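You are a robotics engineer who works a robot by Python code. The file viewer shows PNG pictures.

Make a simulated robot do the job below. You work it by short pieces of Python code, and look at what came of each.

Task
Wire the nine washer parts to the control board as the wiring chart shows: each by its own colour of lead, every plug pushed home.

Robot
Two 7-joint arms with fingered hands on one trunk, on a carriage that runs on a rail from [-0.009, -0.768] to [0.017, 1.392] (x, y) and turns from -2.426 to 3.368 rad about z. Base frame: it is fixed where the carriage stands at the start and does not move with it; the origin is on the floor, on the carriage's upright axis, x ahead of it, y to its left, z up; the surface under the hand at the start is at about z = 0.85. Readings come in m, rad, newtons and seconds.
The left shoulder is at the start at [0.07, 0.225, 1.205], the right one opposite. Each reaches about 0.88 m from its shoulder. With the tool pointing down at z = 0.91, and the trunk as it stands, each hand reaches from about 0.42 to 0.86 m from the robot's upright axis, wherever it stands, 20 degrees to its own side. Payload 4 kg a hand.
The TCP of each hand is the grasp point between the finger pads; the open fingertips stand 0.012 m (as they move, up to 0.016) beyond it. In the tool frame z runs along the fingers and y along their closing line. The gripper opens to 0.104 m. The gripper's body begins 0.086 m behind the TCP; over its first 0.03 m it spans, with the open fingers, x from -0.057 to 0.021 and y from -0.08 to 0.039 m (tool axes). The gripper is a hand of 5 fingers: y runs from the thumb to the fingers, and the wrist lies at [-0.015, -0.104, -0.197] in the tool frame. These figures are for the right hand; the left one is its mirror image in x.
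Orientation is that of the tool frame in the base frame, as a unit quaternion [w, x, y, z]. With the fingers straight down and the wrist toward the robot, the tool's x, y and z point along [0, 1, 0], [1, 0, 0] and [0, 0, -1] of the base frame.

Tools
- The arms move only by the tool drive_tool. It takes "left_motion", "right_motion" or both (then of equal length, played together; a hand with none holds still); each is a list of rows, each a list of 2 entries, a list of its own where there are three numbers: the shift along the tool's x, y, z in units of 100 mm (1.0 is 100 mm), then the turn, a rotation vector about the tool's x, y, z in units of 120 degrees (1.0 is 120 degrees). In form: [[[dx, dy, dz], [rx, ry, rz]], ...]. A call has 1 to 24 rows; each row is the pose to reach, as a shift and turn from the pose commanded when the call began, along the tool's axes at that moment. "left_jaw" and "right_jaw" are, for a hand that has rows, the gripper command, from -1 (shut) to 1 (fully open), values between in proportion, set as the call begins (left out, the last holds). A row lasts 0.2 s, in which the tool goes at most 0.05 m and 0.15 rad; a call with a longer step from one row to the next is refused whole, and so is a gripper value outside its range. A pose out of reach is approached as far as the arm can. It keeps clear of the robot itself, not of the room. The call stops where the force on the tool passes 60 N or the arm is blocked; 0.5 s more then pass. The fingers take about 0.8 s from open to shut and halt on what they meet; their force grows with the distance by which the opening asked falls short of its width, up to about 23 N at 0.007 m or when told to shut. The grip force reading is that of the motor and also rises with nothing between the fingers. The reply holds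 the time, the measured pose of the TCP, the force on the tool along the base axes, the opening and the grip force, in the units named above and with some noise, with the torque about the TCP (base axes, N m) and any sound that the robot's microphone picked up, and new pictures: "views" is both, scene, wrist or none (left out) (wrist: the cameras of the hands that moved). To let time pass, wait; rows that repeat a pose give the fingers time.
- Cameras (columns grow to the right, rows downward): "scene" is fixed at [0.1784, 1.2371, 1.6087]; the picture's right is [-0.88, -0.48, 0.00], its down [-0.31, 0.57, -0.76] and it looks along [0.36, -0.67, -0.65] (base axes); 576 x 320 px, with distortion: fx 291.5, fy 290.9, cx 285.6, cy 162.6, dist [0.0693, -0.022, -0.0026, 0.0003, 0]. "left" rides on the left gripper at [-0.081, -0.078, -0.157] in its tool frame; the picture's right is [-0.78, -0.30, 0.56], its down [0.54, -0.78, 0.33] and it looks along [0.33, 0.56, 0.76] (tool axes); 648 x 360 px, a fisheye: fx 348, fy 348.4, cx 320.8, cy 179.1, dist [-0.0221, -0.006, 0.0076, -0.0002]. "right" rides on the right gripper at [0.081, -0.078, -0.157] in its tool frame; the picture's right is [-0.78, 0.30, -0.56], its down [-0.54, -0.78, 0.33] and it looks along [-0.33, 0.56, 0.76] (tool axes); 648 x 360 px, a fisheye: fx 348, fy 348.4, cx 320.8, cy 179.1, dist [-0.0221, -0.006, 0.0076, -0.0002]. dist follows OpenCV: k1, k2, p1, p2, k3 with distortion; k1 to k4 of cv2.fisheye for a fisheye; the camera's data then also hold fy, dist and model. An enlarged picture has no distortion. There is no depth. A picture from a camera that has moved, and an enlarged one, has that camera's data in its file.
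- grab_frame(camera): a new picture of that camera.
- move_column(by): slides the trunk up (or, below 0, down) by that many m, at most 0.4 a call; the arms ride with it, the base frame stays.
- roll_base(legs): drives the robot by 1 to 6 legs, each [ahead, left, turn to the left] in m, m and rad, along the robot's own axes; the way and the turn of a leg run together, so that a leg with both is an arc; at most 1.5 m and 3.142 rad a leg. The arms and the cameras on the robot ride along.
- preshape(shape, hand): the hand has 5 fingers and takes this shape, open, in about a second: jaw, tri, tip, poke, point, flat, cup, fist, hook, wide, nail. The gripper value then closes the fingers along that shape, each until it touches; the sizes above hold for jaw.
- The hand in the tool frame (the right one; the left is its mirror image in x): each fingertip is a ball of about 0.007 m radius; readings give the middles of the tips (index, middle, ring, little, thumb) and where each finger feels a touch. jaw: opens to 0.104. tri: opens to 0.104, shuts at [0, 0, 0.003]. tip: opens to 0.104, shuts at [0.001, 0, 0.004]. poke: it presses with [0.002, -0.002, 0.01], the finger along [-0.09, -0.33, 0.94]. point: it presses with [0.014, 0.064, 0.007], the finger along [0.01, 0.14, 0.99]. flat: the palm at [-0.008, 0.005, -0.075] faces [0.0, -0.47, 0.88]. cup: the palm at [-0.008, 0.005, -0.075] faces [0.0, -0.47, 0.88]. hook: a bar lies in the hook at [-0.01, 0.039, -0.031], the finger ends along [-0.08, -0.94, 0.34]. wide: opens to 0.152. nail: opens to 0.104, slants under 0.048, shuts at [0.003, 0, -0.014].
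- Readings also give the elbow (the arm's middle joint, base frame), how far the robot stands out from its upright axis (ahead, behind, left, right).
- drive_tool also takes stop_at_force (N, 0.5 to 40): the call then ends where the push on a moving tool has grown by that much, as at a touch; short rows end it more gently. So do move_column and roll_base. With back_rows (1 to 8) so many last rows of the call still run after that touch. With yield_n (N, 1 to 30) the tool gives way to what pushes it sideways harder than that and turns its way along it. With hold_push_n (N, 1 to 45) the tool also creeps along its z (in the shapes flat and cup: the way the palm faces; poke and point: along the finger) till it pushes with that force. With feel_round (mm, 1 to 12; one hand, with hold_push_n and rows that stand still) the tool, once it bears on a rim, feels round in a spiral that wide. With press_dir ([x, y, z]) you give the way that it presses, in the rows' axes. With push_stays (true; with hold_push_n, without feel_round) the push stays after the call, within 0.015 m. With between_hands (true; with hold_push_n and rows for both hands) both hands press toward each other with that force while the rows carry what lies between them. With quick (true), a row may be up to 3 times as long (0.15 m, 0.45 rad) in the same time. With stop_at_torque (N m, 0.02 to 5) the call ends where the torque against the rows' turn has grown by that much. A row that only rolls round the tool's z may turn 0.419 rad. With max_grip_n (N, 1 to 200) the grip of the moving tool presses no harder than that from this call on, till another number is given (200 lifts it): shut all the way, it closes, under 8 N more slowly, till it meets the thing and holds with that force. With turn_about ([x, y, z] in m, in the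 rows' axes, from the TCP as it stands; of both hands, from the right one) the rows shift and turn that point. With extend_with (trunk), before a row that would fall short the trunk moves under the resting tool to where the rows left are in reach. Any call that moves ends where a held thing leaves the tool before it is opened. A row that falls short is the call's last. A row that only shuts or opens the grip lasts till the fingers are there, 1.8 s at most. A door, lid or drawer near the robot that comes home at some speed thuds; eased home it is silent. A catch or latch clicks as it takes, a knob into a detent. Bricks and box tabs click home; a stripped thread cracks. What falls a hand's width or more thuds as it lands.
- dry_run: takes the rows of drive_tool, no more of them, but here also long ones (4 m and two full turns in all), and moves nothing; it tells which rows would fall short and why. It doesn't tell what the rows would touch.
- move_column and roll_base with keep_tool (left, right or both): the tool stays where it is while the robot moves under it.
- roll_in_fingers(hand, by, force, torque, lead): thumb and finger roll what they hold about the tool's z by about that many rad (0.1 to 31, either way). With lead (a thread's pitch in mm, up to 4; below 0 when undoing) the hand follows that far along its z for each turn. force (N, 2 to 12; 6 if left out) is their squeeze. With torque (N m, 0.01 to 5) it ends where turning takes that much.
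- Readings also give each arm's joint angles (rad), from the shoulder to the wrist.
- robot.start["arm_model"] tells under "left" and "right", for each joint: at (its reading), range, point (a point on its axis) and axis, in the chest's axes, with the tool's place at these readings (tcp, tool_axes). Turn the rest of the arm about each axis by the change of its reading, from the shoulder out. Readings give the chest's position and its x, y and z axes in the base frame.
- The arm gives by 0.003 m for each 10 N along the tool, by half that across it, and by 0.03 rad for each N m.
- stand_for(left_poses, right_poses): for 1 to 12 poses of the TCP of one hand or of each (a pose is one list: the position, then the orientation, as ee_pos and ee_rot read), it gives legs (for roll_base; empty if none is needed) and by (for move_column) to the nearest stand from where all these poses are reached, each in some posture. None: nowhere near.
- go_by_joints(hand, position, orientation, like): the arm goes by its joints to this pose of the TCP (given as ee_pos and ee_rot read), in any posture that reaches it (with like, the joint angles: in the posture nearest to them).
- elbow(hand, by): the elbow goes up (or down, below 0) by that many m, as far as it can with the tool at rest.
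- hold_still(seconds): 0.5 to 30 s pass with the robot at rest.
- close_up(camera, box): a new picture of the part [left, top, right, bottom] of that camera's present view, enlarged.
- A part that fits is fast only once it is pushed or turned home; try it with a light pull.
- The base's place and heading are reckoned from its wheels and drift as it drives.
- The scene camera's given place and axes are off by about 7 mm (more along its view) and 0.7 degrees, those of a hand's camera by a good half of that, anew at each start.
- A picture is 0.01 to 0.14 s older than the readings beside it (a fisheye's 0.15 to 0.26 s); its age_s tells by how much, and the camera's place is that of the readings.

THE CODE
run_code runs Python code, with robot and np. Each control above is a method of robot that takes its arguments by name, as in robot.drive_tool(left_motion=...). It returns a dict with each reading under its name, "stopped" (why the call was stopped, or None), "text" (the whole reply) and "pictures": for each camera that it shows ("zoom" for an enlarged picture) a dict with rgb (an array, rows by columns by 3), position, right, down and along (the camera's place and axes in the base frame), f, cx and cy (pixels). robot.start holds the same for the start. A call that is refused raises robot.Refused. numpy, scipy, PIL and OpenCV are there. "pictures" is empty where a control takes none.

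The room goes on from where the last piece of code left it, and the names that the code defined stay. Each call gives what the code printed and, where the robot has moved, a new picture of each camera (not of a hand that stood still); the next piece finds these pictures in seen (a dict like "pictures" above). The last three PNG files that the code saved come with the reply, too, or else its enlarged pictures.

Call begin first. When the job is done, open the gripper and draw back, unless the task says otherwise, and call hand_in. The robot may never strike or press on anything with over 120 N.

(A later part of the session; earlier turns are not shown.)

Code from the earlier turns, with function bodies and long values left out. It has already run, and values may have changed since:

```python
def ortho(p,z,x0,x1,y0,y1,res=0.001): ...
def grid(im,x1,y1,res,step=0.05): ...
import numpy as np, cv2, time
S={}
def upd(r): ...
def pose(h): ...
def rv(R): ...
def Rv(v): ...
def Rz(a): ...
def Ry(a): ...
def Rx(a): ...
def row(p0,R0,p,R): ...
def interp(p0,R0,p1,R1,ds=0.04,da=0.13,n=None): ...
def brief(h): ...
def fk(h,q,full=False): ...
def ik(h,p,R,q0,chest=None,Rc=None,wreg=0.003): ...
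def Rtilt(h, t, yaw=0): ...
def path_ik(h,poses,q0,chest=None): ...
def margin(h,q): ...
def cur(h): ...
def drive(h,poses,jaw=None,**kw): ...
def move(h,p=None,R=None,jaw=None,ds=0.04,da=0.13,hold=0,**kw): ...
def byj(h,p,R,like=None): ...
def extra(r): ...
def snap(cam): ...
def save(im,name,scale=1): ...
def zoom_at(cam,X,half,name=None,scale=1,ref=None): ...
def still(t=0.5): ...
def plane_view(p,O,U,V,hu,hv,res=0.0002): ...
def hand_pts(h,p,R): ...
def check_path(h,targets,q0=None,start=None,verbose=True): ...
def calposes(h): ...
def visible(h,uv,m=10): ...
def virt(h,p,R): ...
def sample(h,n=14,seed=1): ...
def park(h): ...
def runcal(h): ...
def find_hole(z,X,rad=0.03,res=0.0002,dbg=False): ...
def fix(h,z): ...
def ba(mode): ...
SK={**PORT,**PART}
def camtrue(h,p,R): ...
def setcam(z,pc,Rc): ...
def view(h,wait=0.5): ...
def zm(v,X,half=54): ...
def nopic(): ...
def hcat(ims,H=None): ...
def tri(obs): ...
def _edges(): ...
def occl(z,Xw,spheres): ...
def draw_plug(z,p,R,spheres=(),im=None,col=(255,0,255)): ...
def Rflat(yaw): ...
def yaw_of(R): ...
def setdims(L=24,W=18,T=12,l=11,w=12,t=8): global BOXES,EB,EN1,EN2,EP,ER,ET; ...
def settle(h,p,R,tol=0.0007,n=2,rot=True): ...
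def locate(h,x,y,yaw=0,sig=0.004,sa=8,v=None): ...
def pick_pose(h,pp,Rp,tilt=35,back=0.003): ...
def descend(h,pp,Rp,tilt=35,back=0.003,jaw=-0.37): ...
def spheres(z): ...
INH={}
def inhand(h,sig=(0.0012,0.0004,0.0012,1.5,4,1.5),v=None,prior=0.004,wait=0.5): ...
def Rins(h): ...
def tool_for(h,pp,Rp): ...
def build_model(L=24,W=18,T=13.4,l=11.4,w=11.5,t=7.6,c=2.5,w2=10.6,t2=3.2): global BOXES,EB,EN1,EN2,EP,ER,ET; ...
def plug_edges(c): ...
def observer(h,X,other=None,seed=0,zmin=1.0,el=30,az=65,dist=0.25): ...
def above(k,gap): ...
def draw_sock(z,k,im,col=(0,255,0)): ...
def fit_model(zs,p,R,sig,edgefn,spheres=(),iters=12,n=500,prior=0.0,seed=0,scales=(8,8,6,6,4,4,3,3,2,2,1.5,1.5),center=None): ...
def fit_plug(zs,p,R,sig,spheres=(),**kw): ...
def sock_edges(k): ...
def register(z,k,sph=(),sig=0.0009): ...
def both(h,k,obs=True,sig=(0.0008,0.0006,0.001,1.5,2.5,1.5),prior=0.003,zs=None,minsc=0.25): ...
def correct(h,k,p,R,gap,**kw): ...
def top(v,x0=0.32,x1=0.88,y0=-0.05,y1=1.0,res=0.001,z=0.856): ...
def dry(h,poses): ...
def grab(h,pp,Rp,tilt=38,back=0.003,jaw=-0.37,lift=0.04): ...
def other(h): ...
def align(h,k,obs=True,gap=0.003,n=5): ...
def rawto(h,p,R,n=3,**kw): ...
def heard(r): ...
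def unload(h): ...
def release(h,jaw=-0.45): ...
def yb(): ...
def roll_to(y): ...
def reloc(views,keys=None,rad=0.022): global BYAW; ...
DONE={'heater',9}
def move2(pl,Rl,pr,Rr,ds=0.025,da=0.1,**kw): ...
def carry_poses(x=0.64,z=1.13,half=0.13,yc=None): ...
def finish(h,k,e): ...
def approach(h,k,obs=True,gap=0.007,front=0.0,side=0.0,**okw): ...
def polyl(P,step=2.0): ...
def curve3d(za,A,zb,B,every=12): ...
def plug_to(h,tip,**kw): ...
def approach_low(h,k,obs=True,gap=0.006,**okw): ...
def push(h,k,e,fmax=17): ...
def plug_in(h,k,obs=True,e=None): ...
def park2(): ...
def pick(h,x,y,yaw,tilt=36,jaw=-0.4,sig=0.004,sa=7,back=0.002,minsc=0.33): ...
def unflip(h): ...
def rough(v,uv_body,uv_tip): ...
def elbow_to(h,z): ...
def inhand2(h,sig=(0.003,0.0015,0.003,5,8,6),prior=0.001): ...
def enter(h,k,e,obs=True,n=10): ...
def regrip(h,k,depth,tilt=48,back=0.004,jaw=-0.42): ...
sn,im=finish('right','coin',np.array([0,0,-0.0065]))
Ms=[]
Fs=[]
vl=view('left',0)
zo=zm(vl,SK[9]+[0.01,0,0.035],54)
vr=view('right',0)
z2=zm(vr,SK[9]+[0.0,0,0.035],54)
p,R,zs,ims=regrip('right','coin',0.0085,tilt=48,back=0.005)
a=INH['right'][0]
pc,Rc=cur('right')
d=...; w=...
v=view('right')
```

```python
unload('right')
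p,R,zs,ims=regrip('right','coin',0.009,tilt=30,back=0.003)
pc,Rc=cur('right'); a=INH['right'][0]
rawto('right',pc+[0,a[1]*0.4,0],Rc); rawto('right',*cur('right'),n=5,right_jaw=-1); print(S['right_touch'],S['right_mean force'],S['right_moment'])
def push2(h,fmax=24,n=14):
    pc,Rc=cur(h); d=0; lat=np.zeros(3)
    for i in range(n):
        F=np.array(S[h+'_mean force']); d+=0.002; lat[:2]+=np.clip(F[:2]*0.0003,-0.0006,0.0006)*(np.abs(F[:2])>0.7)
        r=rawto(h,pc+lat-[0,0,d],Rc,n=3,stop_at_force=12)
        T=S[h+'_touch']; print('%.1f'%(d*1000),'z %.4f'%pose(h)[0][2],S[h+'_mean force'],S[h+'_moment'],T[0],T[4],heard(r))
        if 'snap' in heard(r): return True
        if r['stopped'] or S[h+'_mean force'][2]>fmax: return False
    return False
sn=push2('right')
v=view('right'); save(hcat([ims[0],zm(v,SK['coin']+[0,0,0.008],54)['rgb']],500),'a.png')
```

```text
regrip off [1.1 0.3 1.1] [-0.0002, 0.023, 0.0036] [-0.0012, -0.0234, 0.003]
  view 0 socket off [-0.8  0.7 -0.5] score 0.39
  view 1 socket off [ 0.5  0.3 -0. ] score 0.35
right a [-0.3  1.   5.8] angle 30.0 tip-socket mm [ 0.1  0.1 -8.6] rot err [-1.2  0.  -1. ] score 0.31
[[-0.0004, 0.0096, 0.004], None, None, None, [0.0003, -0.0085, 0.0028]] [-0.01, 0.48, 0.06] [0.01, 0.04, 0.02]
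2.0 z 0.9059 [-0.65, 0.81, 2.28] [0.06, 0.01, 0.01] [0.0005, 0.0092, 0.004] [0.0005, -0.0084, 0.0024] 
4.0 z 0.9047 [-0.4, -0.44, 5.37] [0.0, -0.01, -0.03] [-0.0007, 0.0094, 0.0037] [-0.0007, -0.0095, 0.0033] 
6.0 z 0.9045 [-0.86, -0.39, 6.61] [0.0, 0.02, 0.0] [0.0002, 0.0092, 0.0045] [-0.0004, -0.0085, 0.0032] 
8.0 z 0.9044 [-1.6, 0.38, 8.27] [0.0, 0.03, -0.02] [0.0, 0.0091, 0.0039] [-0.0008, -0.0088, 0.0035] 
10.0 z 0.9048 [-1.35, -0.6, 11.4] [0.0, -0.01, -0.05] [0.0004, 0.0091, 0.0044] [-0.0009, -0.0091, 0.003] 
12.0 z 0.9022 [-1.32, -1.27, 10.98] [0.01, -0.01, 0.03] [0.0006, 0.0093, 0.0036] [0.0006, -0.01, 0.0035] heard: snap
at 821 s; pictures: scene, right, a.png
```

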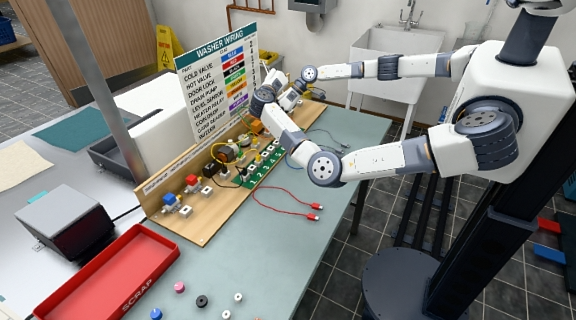

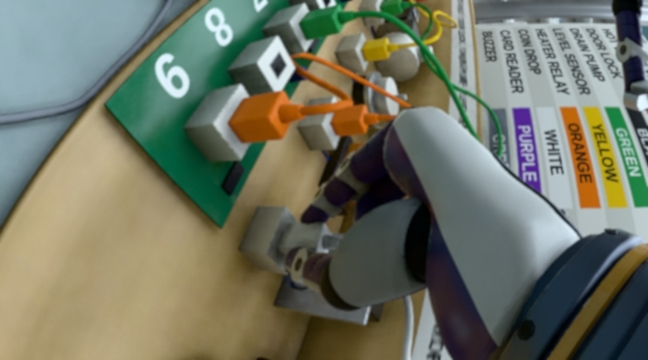

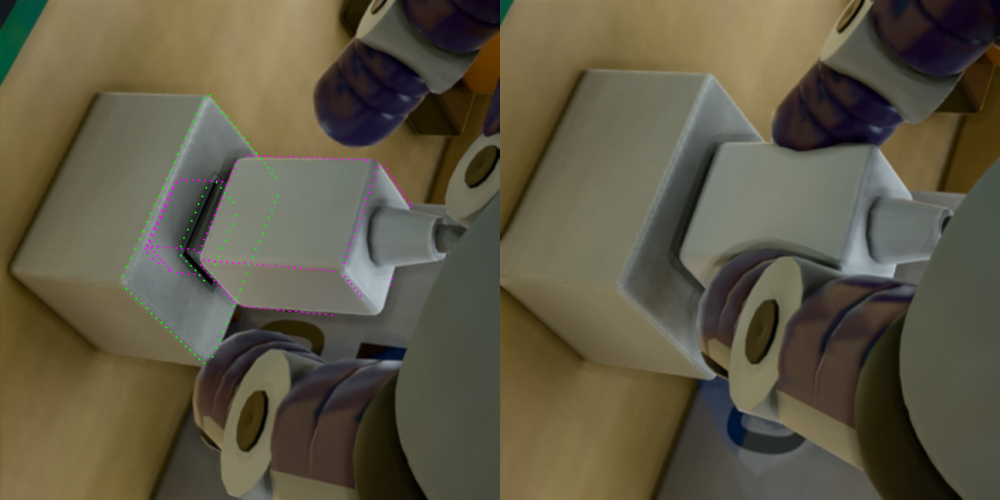

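```python
pc,Rc=cur('right'); rawto('right',pc-[0,0,0.002],Rc); print(S['right_mean force'])
DONE.add('coin'); release('right'); p,R=cur('right'); move('right',p+[-0.04,-0.01,0.07],ds=0.02,stop_at_force=6)
move('right',[0.62,0.2,1.08],Rtilt('right',35,20))
p,R=tool_for('left',np.array([0.70,0.45,1.08]),Rins('left')); move('left',p,R,ds=0.025,da=0.1)
approach('left',5,front=0.025)
ok,e,ims=align('left',5); print(ok); save(hcat(ims,500),'a.png')
```

```text
[-1.88, -0.14, 11.46]
released right p=[0.732  0.2498 0.9227] F=[-0.3  0.9 -0.4] w=0.0285 gf=0.2 
left in hand [-0.1557  0.5334  6.7186] X [-0.846 -0.023  0.532] angle 57.8 change mm [ 0.1 -0.7 -0. ] deg [ 1.1 -3.9 -0.6] score 0.50
left in hand [-0.3762  0.3259  7.0636] X [-0.861  0.003  0.509] angle 59.4 change mm [ 0.4 -0.2 -0.2] deg [ 0.5 -1.6  1.5] score 0.62
left p=[0.6848 0.4483 0.9275] F=[ 0.  -0.1  0.5] w=0.0175 gf=10.2 [0.892, 0.613, -1.161, 1.583, -2.374, 0.428, 2.206]
  view 0 socket off [ 0.2  0.7 -0.4] score 0.62
  view 1 socket off [0.2 0.1 0.2] score 0.58
left a [-1.  -0.3  5.9] angle 59.2 tip-socket mm [-2.6  0.3  8. ] rot err [-0.4  0.3 -0.4] score 0.55
  view 0 socket off [0.2 0.2 0.3] score 0.60
  view 1 socket off [0.2 0.1 0.2] score 0.55
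left a [-0.7  0.1  6.5] angle 59.4 tip-socket mm [0.6 0.1 3.6] rot err [-0.3  0.4 -0.5] score 0.53
True
at 845 s; pictures: scene, right, left, a.png
```

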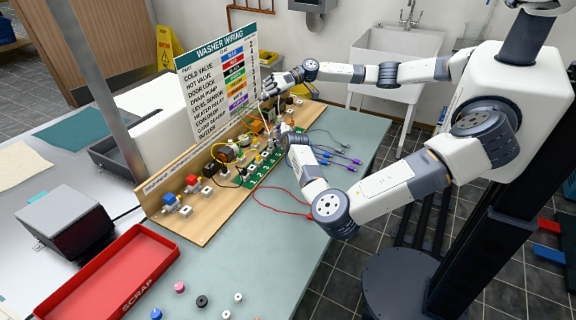

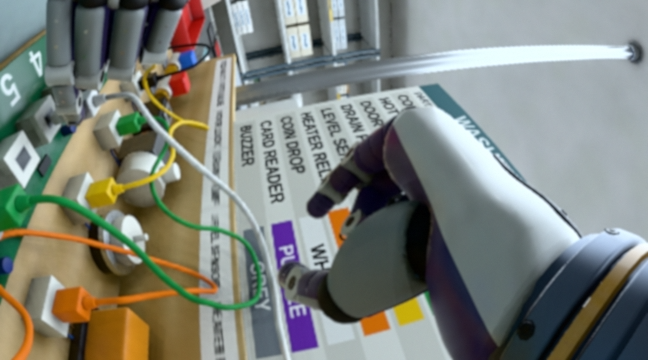

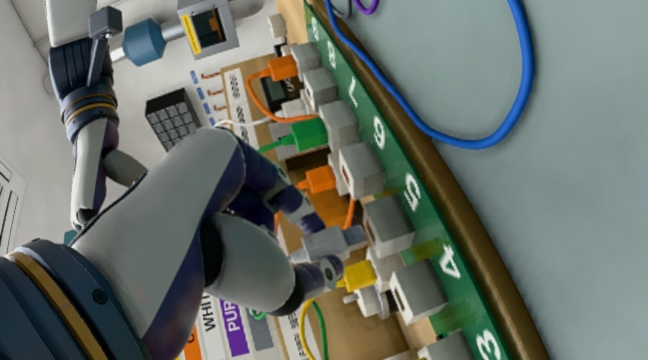

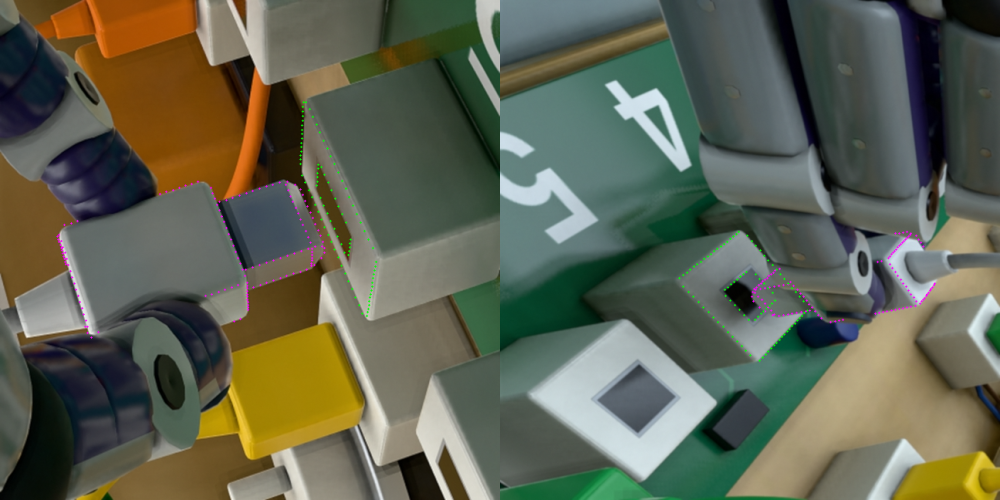

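```python
sn,ims=plug_in('left',5,e=e); save(hcat(ims,400),'a.png')
if sn:
    move('right',[0.60,0.22,1.12],Rtilt('right',30,20))
    move('left',[0.58,0.56,1.08],Rtilt('left',20,-10))
    v=view('left'); save(top(v,0.33,0.9,0.05,0.8,0.0009),'b.png')
```

```text
view 0 socket off [-0.2 -0.3 -0.2] score 0.50
  view 1 socket off [ 0. -0. -0.] score 0.48
left a [-0.9  1.   6.5] angle 59.2 tip-socket mm [ 0.3 -0.8  0.4] rot err [ 0.8  0.2 -0.3] score 0.51
   F [-0.14 -0.19 -0.43]
  view 0 socket off [0.8 1.5 0.8] score 0.27
  view 1 socket off [ 0.1 -0.   0.1] score 0.57
left a [-0.   1.1  7.6] angle 58.9 tip-socket mm [ 0.4 -1.4 -3.5] rot err [ 0.1 -0.1  0.3] score 0.41
   F [ 0.08 -0.11  0.24]
6.2mm [-0.4 -0.1  2.6] ; 7.7mm [ 0.5 -0.2  3.8] ; 9.0mm [ 0.3 -0.1  5.3] ; 10.3mm [-0.7  0.2  7.3] ; 12.3mm [-0.4  0.2  9.7] ; 14.5mm [-0.4  0.5 10.4] heard: snap; 14.9mm [-0.5  1.2 12.1] 
released left p=[0.6592 0.45   0.9291] F=[ 0.2 -0.1  0.1] w=0.0311 gf=0.1
at 869 s; pictures: scene, right, left, a.png, b.png
```

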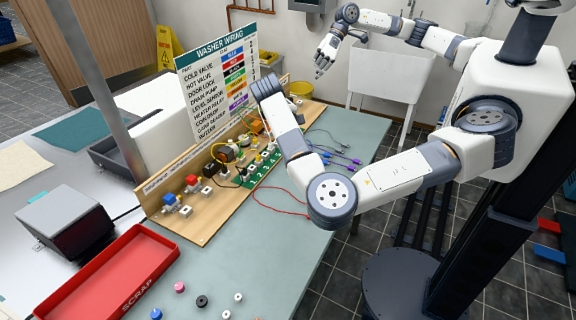

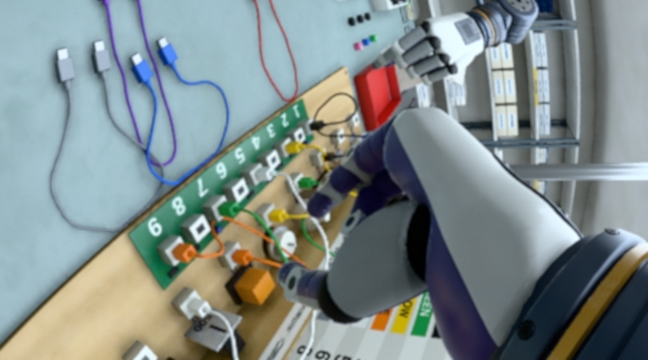

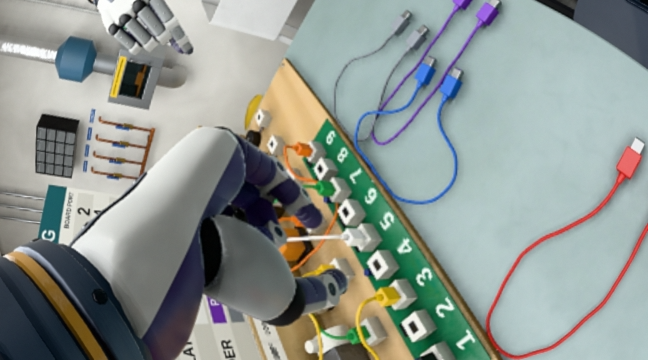

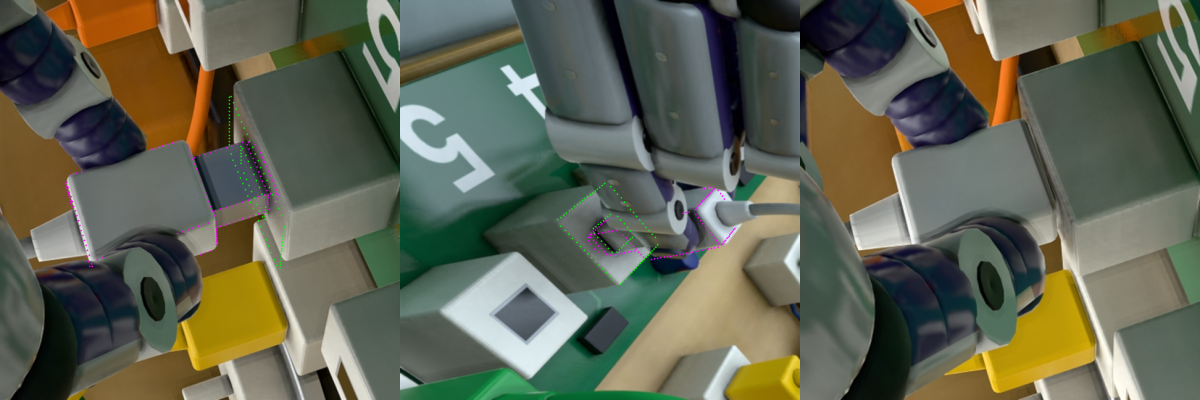

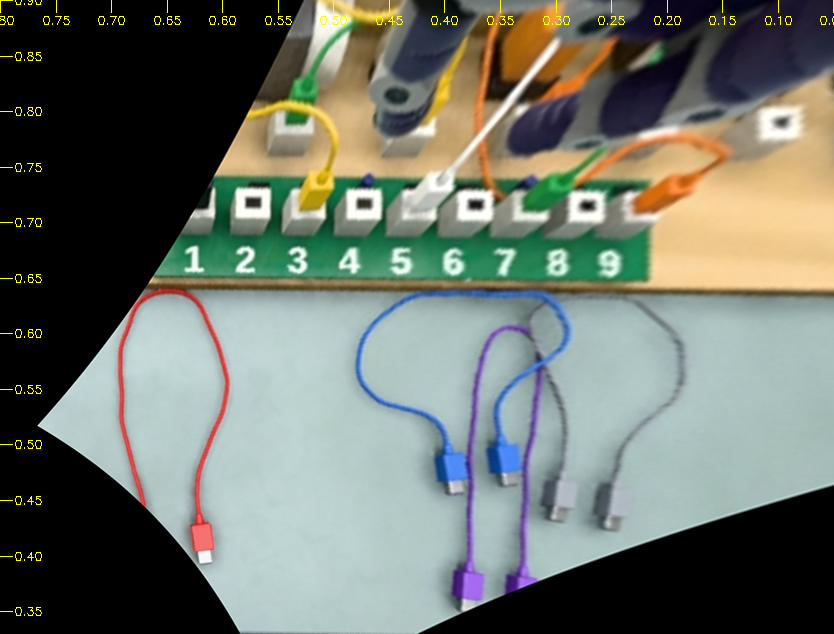

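```python
park2(); unflip('left'); unflip('right'); roll_to(0.66)
ok,ims=pick('right',0.418,0.618,3,back=0.002)
if ok:
    move('right',[0.44,0.53,0.93],ds=0.02)
    v=view('right'); ims.append(top(v,0.35,0.55,0.55,0.78,0.0005))
save(hcat(ims,400),'a.png')
```

```text
left p=[0.4507 0.7357 1.1307] F=[0.8 0.  0.1] w=0.0311 gf=0.0 [ 1.17  1.39 -0.83  1.81 -1.03  1.51  1.99]
right p=[0.4458 0.017  1.1322] F=[-0.2  0.6 -0.5] w=0.0285 gf=0.0 [ 1.49  1.45 -1.18  1.82 -0.97  1.47  1.95] 
base [0.0083, 0.6535, 0.003] None 
plug [0.4174 0.6219 0.8557] yaw 8.0 score 0.59 px [237. 249.] [ True]
re-seen [-0.3 -1.   0. ] yaw 8.3 score 0.58
STOPPED: stopped in row 5 (right hand): the force on the tool changed by as much as was asked; the commanded pose now lies on the row's line, as far along as the tool got
at pick, off [0.5 0.2 2.4] [-0.55, -0.22, 2.6] [[-0.0047, 0.025, 0.0118], None, None, None, [-0.0055, -0.0253, 0.0121]]
right p=[0.4213 0.6221 0.8995] F=[-0.9  0.9 -0.6] w=0.0099 gf=10.4 right_touch: [[0.0017, 0.0072, 0.0036], -, -, -, [0.0011, -0.011, 0.003]]
right in hand [-0.1181 -0.693   7.9573] X [ 0.806 -0.017  0.591] angle 53.8 change mm [ 0.4 -0.6 -1.5] deg [0.7 0.  1.1] score 0.61
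[ 1.17  0.48 -1.51  1.4  -1.01  1.35  2.4 ]
at 891 s; pictures: scene, right, left, a.png
```

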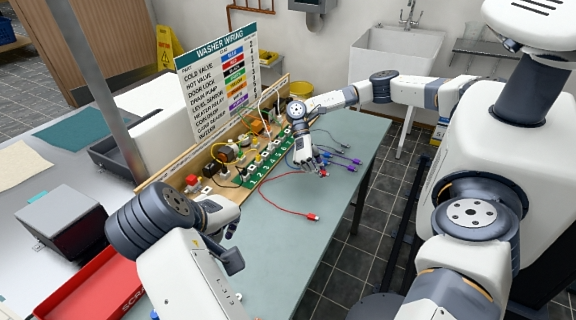

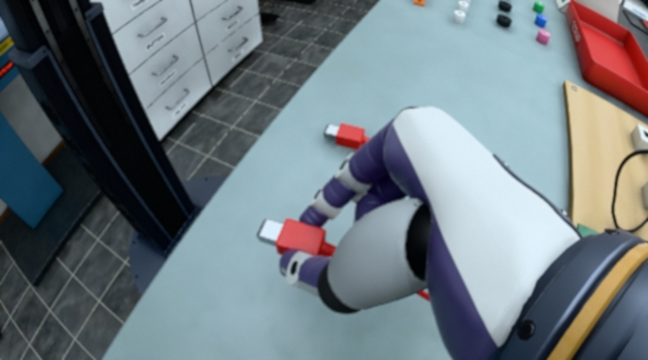

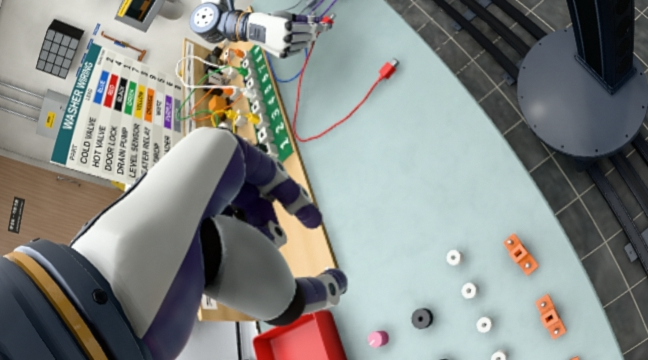

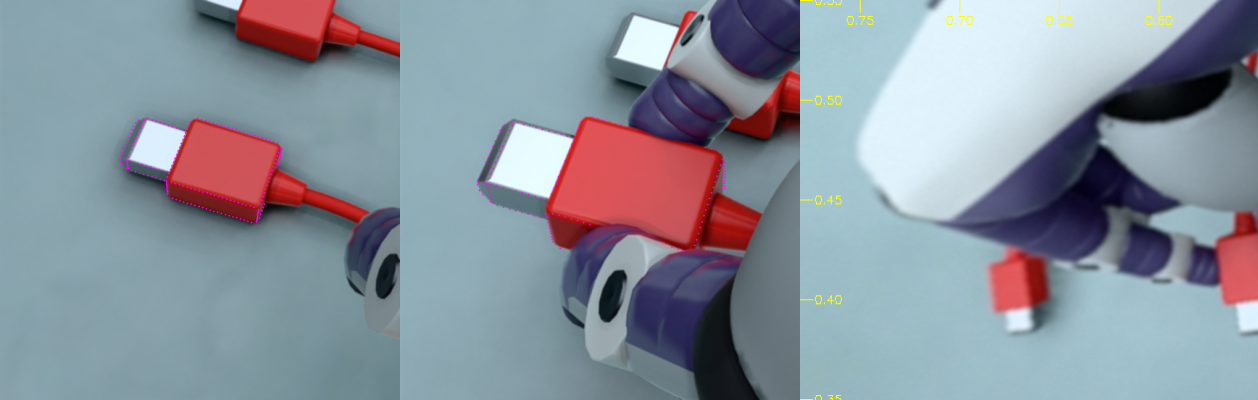

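```python
ok,ims=pick('left',0.410,0.672,4,back=0.0025)
if ok:
    move2([0.46,0.75,1.02],None,[0.46,0.55,1.02],None,ds=0.02)
    move2(*carry_poses(x=0.66,z=1.08,half=0.15))
    vl=view('left'); vr=view('right',0); reloc([vl,vr]); X=SK['hot']+[-0.01,-0.02,0.02]
    zl=zm(vl,X,100); zr=zm(vr,X,80); save(hcat([zl['rgb'],zr['rgb']]),'b.png')
save(hcat(ims,300),'a.png')
```

```text
plug [0.4116 0.6673 0.8557] yaw 7.1 score 0.60 px [389. 258.] [ True]
re-seen [-0.4  1.4  0. ] yaw 7.1 score 0.59
at pick, off [-1.1 -1.9  2.9] [0.03, -0.81, 2.46] [[0.0051, 0.0227, 0.0115], None, None, None, [0.0046, -0.0249, 0.0111]]
left p=[0.4142 0.6661 0.9007] F=[ 0.4  0.3 -0.2] w=0.0132 gf=10.9 left_touch: [[-0.0015, 0.0075, 0.0046], -, -, -, [-0.003, -0.0104, 0.0033]] | right_touch: [[0.0009, 0.0087, 0.0042], -, -, -, [0.0022, -0.0098, 0.0028]]
left in hand [-0.5035 -1.0158  7.1807] X [-0.821  0.032  0.57 ] angle 55.2 change mm [ 1.8  1.9 -0.1] deg [-2.7 -1.3  1.5] score 0.61
[ 0.96  0.52 -1.24  1.56 -1.26  1.26  2.71]
left p=[0.4598 0.7503 1.0196] F=[ 0.6 -0.8  0.2] w=0.0143 gf=10.0 [ 1.14  0.66 -1.12  1.54 -1.07  1.51  2.72]
right p=[0.4579 0.5489 1.0186] F=[-0.7 -0.1  0.6] w=0.0093 gf=10.2 [ 1.35  0.62 -1.42  1.42 -0.88  1.58  2.44] 
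left p=[0.6566 0.8039 1.0847] F=[-0.6 -0.3  0.1] w=0.0145 gf=10.2 [ 1.1   0.87 -1.    1.83 -1.87  0.76  2.01]
right p=[0.6547 0.504  1.0828] F=[ 0.   0.8 -0.9] w=0.0108 gf=10.1 [ 1.33  0.96 -1.32  1.86 -1.88  0.58  2.22] 
reloc n=8 shift mm [-0.1  0.3] yaw -0.11 max resid 1.4
at 912 s; pictures: scene, right, left, b.png, a.png
```

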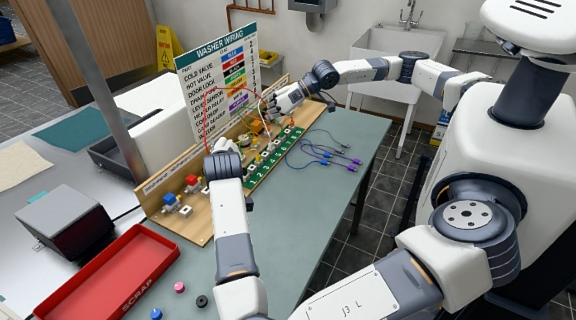

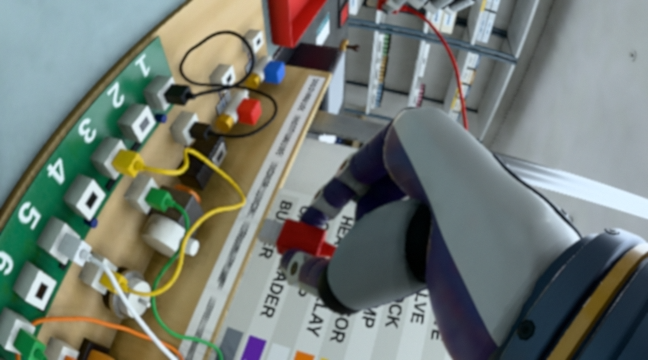

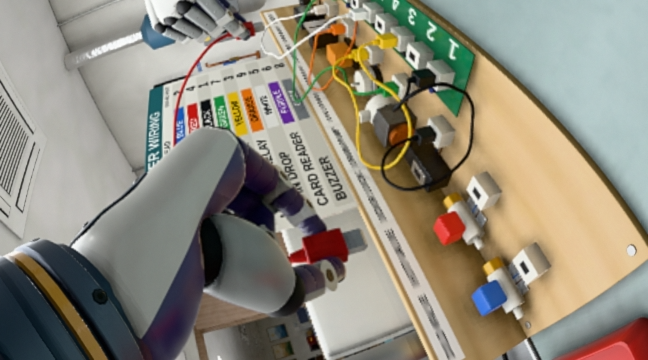

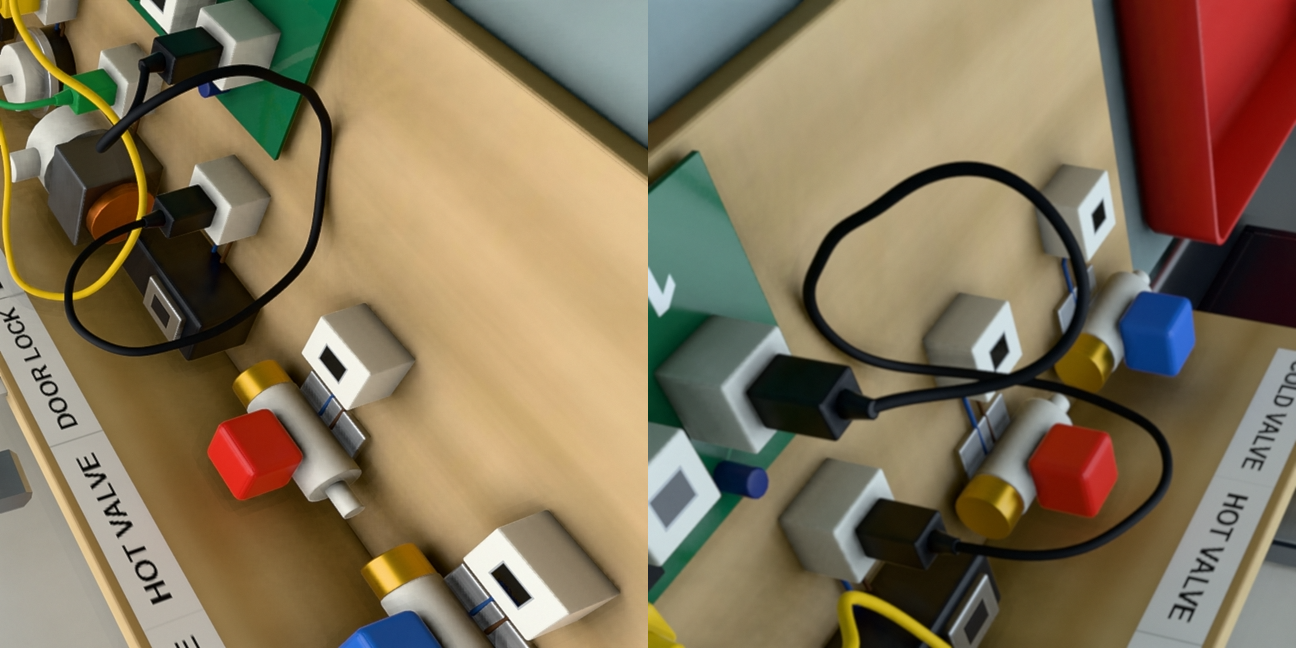

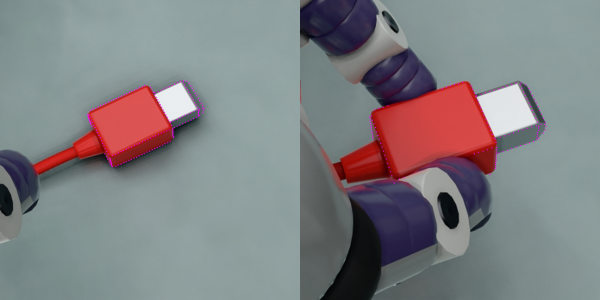

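```python
approach('left','hot',side=0.03)
ok,e,ims=align('left','hot'); print(ok); save(hcat(ims,500),'a.png')
```

```text
left in hand [ 0.2044 -0.6039  7.4522] X [-0.813 -0.011  0.583] angle 54.4 change mm [-0.4  0.5 -0.6] deg [ 0.8  1.  -2.4] score 0.58
left in hand [ 0.3219 -0.394   7.5407] X [-0.818 -0.039  0.573] angle 55.0 change mm [-0.   0.2 -0.1] deg [-0.1 -0.6 -1.6] score 0.50
left p=[0.7666 0.7498 0.9213] F=[1.  0.7 0.2] w=0.0124 gf=9.8 [0.96, 0.463, -1.038, 1.161, -1.658, 0.489, 1.45]
  view 0 socket off [-0.2 -0.6  0.2] score 0.64
  view 1 socket off [-0.5  0.5  0.5] score 0.54
left a [-0.2 -1.1  6.4] angle 54.6 tip-socket mm [1.2 3.4 8. ] rot err [ 3.5 -0.3 -1.1] score 0.43
  view 0 socket off [-0.   0.2 -0.5] score 0.58
  view 1 socket off [-1.1  0.6  0.2] score 0.48
left a [-0.2 -1.   6.6] angle 55.0 tip-socket mm [-0.7 -0.3  2.1] rot err [ 1.   0.4 -1.2] score 0.43
True
at 925 s; pictures: scene, right, left, a.png
```

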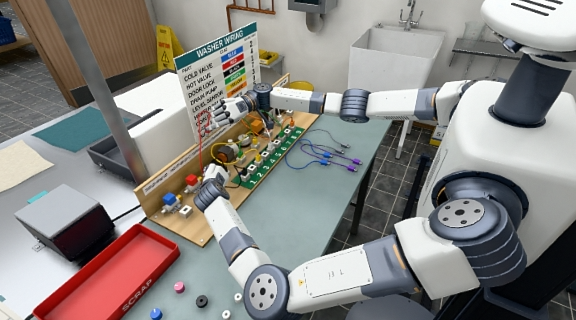

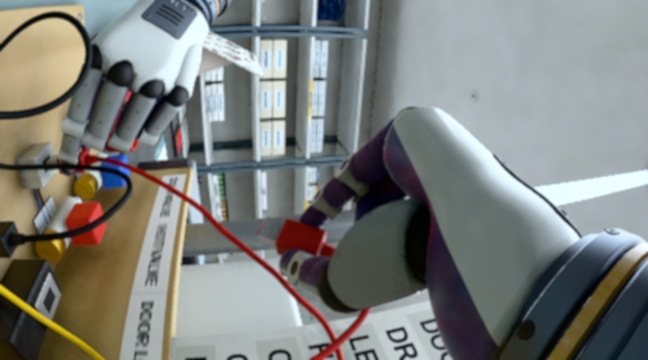

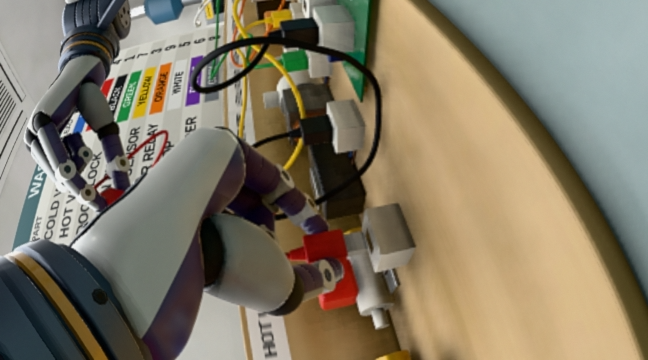

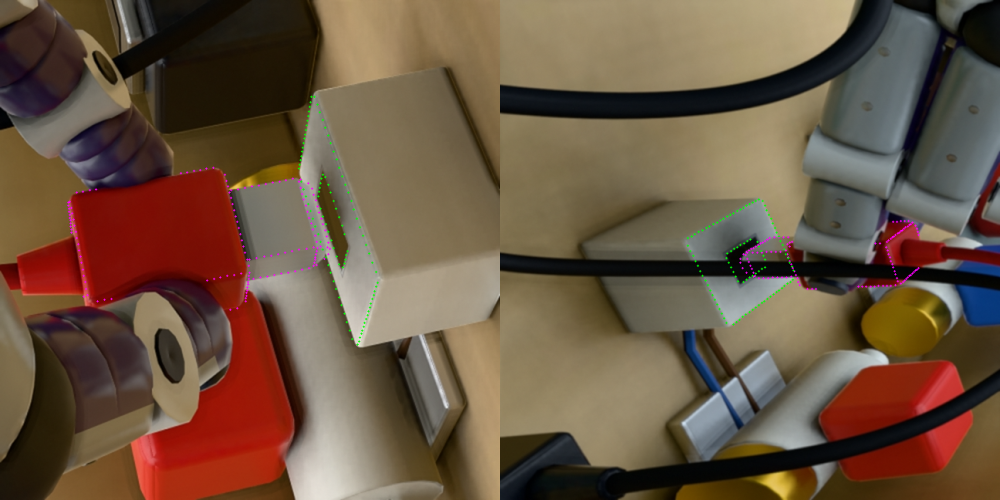

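```python
move('right',cur('right')[0]+[-0.04,0,0.0])
sn,ims=plug_in('left','hot'); save(hcat(ims,400),'b.png')
if sn:
    move('left',[0.62,0.80,1.08],Rtilt('left',35,-20))
    p,R=tool_for('right',np.array([0.70,0.51,1.08]),Rins('right')); move('right',p,R,ds=0.025,da=0.1)
    approach('right',4,front=0.03)
    ok,e,ims=align('right',4); print(ok); save(hcat(ims,500),'a.png')
```

```text
view 0 socket off [-0.1  0.1 -0.5] score 0.57
  view 1 socket off [-0.3  0.2  0. ] score 0.44
left a [ 0.  -1.   6.8] angle 55.7 tip-socket mm [-0.6  0.1  2. ] rot err [ 1.1  1.1 -3.1] score 0.46
  view 0 socket off [-0.4 -0.7 -0.3] score 0.49
  view 1 socket off [-0.3  0.2  0.1] score 0.48
left a [-0.3 -1.2  6.4] angle 54.8 tip-socket mm [ 0.8 -0.1  1. ] rot err [ 0.2 -1.  -0.2] score 0.42
  view 0 socket off [-0.   0.2 -0.5] score 0.41
  view 1 socket off [-0.5  0.3 -0. ] score 0.39
left a [ 0.2 -0.8  6.9] angle 55.7 tip-socket mm [ 0.7 -0.6 -0.7] rot err [ 0.9 -0.   0.2] score 0.46
   F [-0.06  0.26 -0.13]
  view 0 socket off [-0.2 -0.3 -0.4] score 0.37
  view 1 socket off [-0.1 -0.1 -0.3] score 0.26
left a [ 0.6 -0.9  6.6] angle 56.2 tip-socket mm [-0.8  0.1 -2.9] rot err [2.7 0.4 0.3] score 0.37
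   F [ 0.12 -0.2   1.14]
5.6mm [-0.2 -0.8  3.1] ; 7.9mm [-0.9 -1.8  3.8] ; 9.7mm [-0.2 -1.4  6.3] ; 12.0mm [-0.3 -2.6  9.1] ; 12.2mm [-1.2 -1.6 11.2] ; 12.9mm [-1.4 -2.  13.2] ; 14.2mm [-3.2 -0.4 14.9] ; 13.8mm [-3.  -0.1 15.4] ; 14.7mm [-3.3 -0.6 16.7] ; 19.5mm [-2.2  0.9 16.6] 
NO SNAP
at 940 s; pictures: scene, right, left, b.png
```

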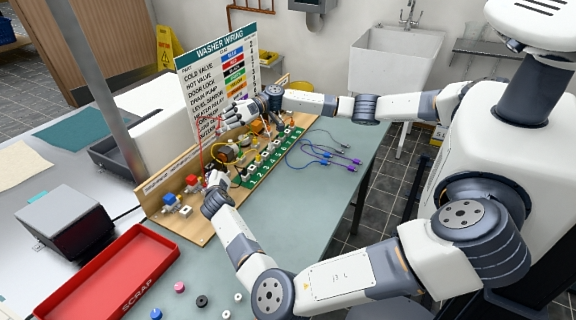

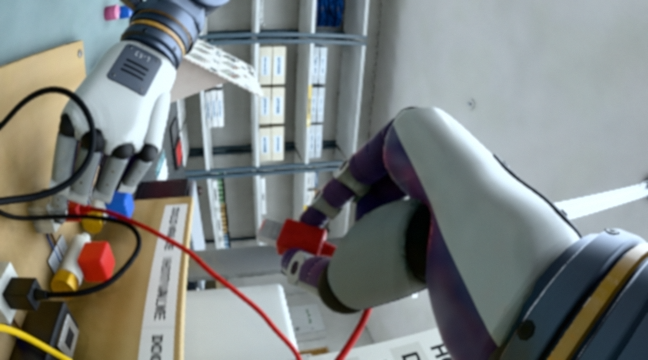

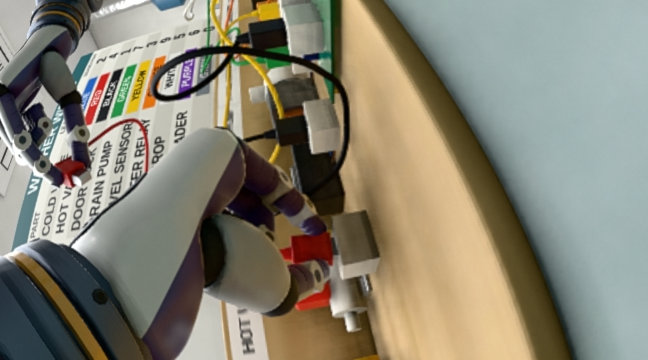

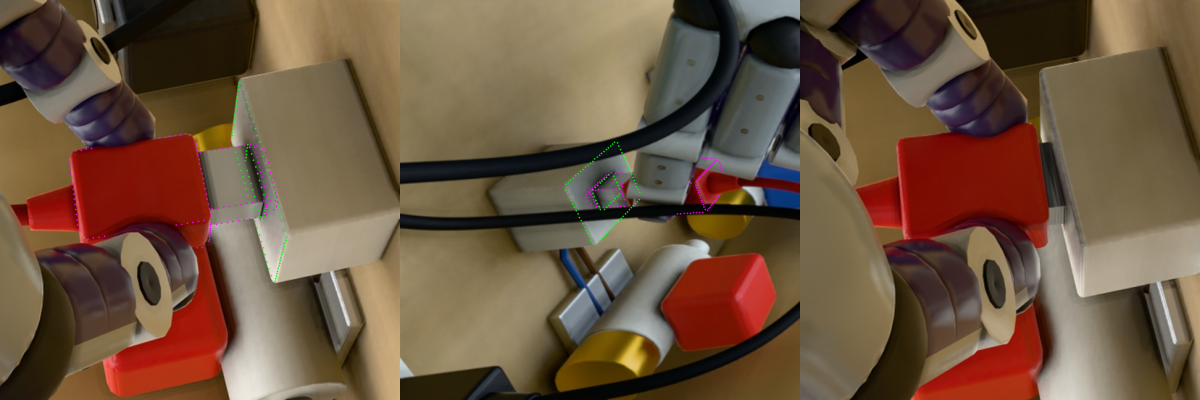

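```python
def upright_push(h,k,depth=0.009,tilt=30,jaw=-0.42):
    unload(h)
    p,R,zs,ims=regrip(h,k,depth,tilt=tilt,back=0.003,jaw=jaw)
    pc,Rc=cur(h); a=INH[h][0]
    rawto(h,pc+Rc[:,1]*a[1]*0.4,Rc); rawto(h,*cur(h),n=5,**{h+'_jaw':-1}); print(S[h+'_touch'],S[h+'_mean force'],S[h+'_moment'])
    sn=push2(h,fmax=21)
    if sn:
        pc,Rc=cur(h); rawto(h,pc-[0,0,0.002],Rc)
    v=view(h); im=zm(v,SK[k]+[0,0,0.008],54)['rgb']
    if sn:
        DONE.add(k); release(h,jaw); p,R=cur(h); move(h,p+[-0.04,0,0.07],ds=0.02,stop_at_force=6)
    return sn,[ims[0],im]
sn,ims=upright_push('left','hot',0.0095); save(hcat(ims,400),'a.png')
```

```text
regrip off [-0.5 -0.6 -0.8] [-0.0001, 0.0218, 0.0042] [0.0003, -0.0228, 0.0033]
  view 0 socket off [-0.5 -0.3 -0.5] score 0.36
  view 1 socket off [-0.3 -0.3 -0.7] score 0.34
left a [-2.6  0.9  7.8] angle 27.4 tip-socket mm [  1.   -0.5 -10.4] rot err [ 0.6 -2.5 -2.6] score 0.40
[[0.0001, 0.0103, 0.004], None, None, None, [-0.0001, -0.0078, 0.003]] [0.26, -0.64, 0.08] [-0.02, 0.01, -0.04]
2.0 z 0.9069 [1.25, -1.68, 2.58] [-0.05, 0.01, 0.01] [0.0003, 0.0097, 0.0039] [0.0007, -0.0079, 0.0031] 
4.0 z 0.9068 [0.0, -0.67, 5.61] [0.01, -0.02, -0.01] [0.0008, 0.0103, 0.0034] [0.0006, -0.0091, 0.0028] 
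6.0 z 0.9063 [0.75, -0.88, 8.2] [-0.05, 0.01, 0.07] [0.0002, 0.0095, 0.0041] [0.0009, -0.0073, 0.0034] 
8.0 z 0.9063 [0.3, 0.04, 9.81] [-0.02, -0.04, 0.04] [0.0003, 0.009, 0.0041] [0.0008, -0.0083, 0.0035] 
10.0 z 0.9039 [0.65, -0.2, 10.88] [-0.06, -0.03, 0.04] [-0.0001, 0.0105, 0.0038] [0.0014, -0.0087, 0.0034] heard: snap
released left p=[0.7399 0.747  0.9269] F=[0.2 0.3 0.5] w=0.0333 gf=0.2
at 967 s; pictures: scene, left, a.png
```

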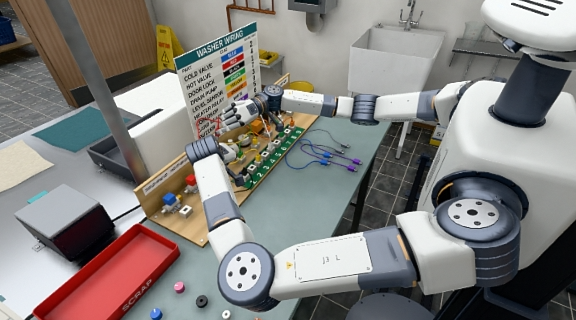

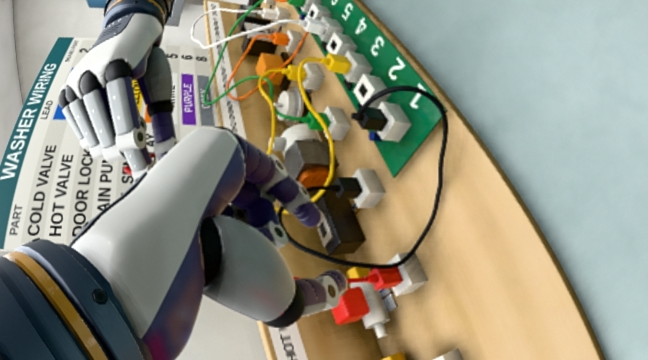

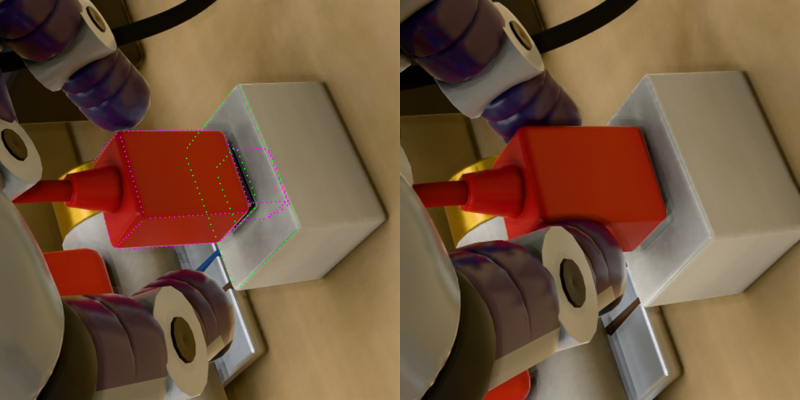

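```python
still(0.5); print(S['left_mean force'],pose('left')[0],pose('right')[0])
vr=view('right',0); z=zm(vr,pose('left')[0]+[0,0,-0.02],110)
r=robot.close_up(camera='scene',box=[185,125,275,200])
save(hcat([z['rgb'],r['pictures']['zoom']['rgb']],500),'a.png')
```

```text
[0.13, -0.09, 0.06] [0.7012 0.7478 0.9968] [0.7469 0.6572 1.0798]
at 968 s; pictures: scene, a.png
```

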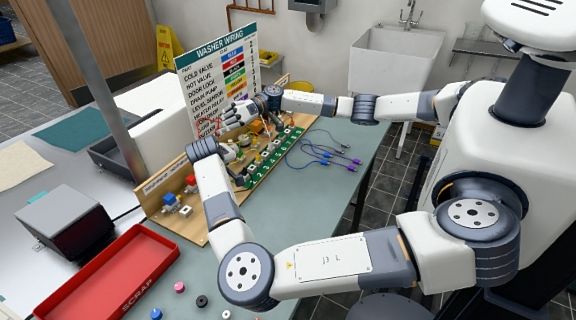

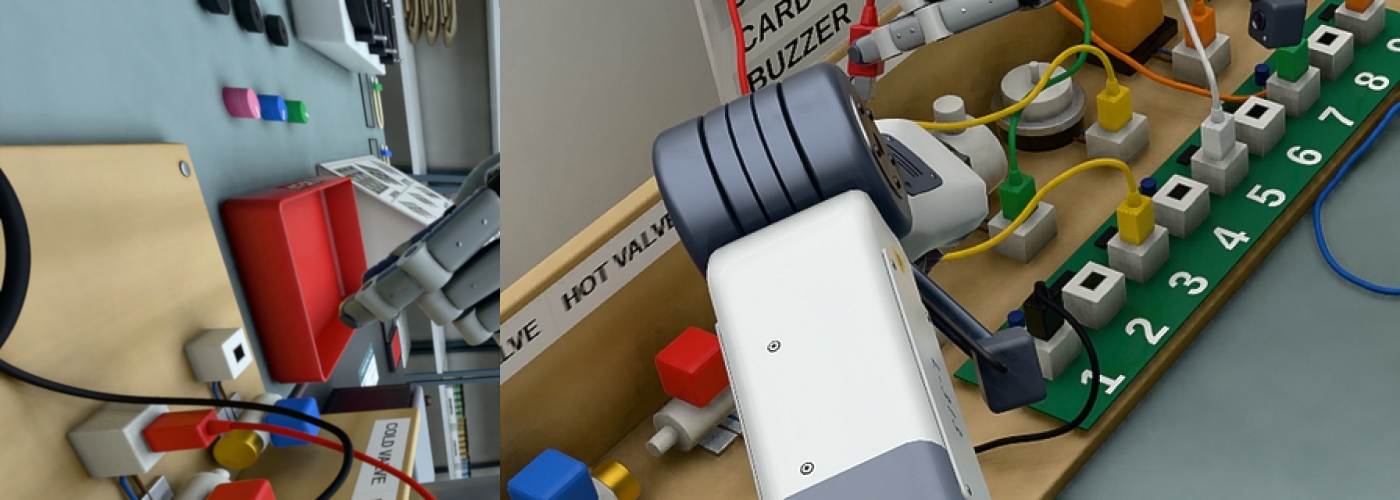

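```python
move('left',[0.60,0.82,1.08],Rtilt('left',35,-20))
p,R=tool_for('right',np.array([0.70,0.51,1.08]),Rins('right')); move('right',p,R,ds=0.025,da=0.1)
approach('right',4,front=0.03)
ok,e,ims=align('right',4); print(ok); save(hcat(ims,500),'a.png')
```

```text
right in hand [0.8938 0.5622 8.088 ] X [ 0.826 -0.008  0.563] angle 55.7 change mm [ 0.9 -1.3  0.5] deg [ 1.4 -2.  -0.5] score 0.49
right in hand [0.4059 0.2742 8.3126] X [ 0.832 -0.018  0.554] angle 56.4 change mm [-0.3  0.3 -0.5] deg [ 0.5 -0.6  0.6] score 0.50
right p=[0.6843 0.4931 0.9274] F=[-0.5 -0.1  0.4] w=0.0093 gf=9.7 [1.267, 0.864, -1.7, 1.58, -1.721, 0.089, 1.901]
  view 0 socket off [-0.   0.  -0.1] score 0.62
  view 1 socket off [1.  0.1 0.4] score 0.65
right a [ 0.9 -0.4  7.4] angle 57.0 tip-socket mm [-2.8 -1.1  6.3] rot err [ 1.5  0.6 -1.1] score 0.48
  view 0 socket off [ 0.2 -0.2  0.3] score 0.56
  view 1 socket off [0.9 0.  0.5] score 0.57
right a [ 0.7 -0.3  7.5] angle 56.9 tip-socket mm [0.7 0.6 2.8] rot err [ 0.1  0.4 -0.9] score 0.42
True
at 985 s; pictures: scene, right, left, a.png
```

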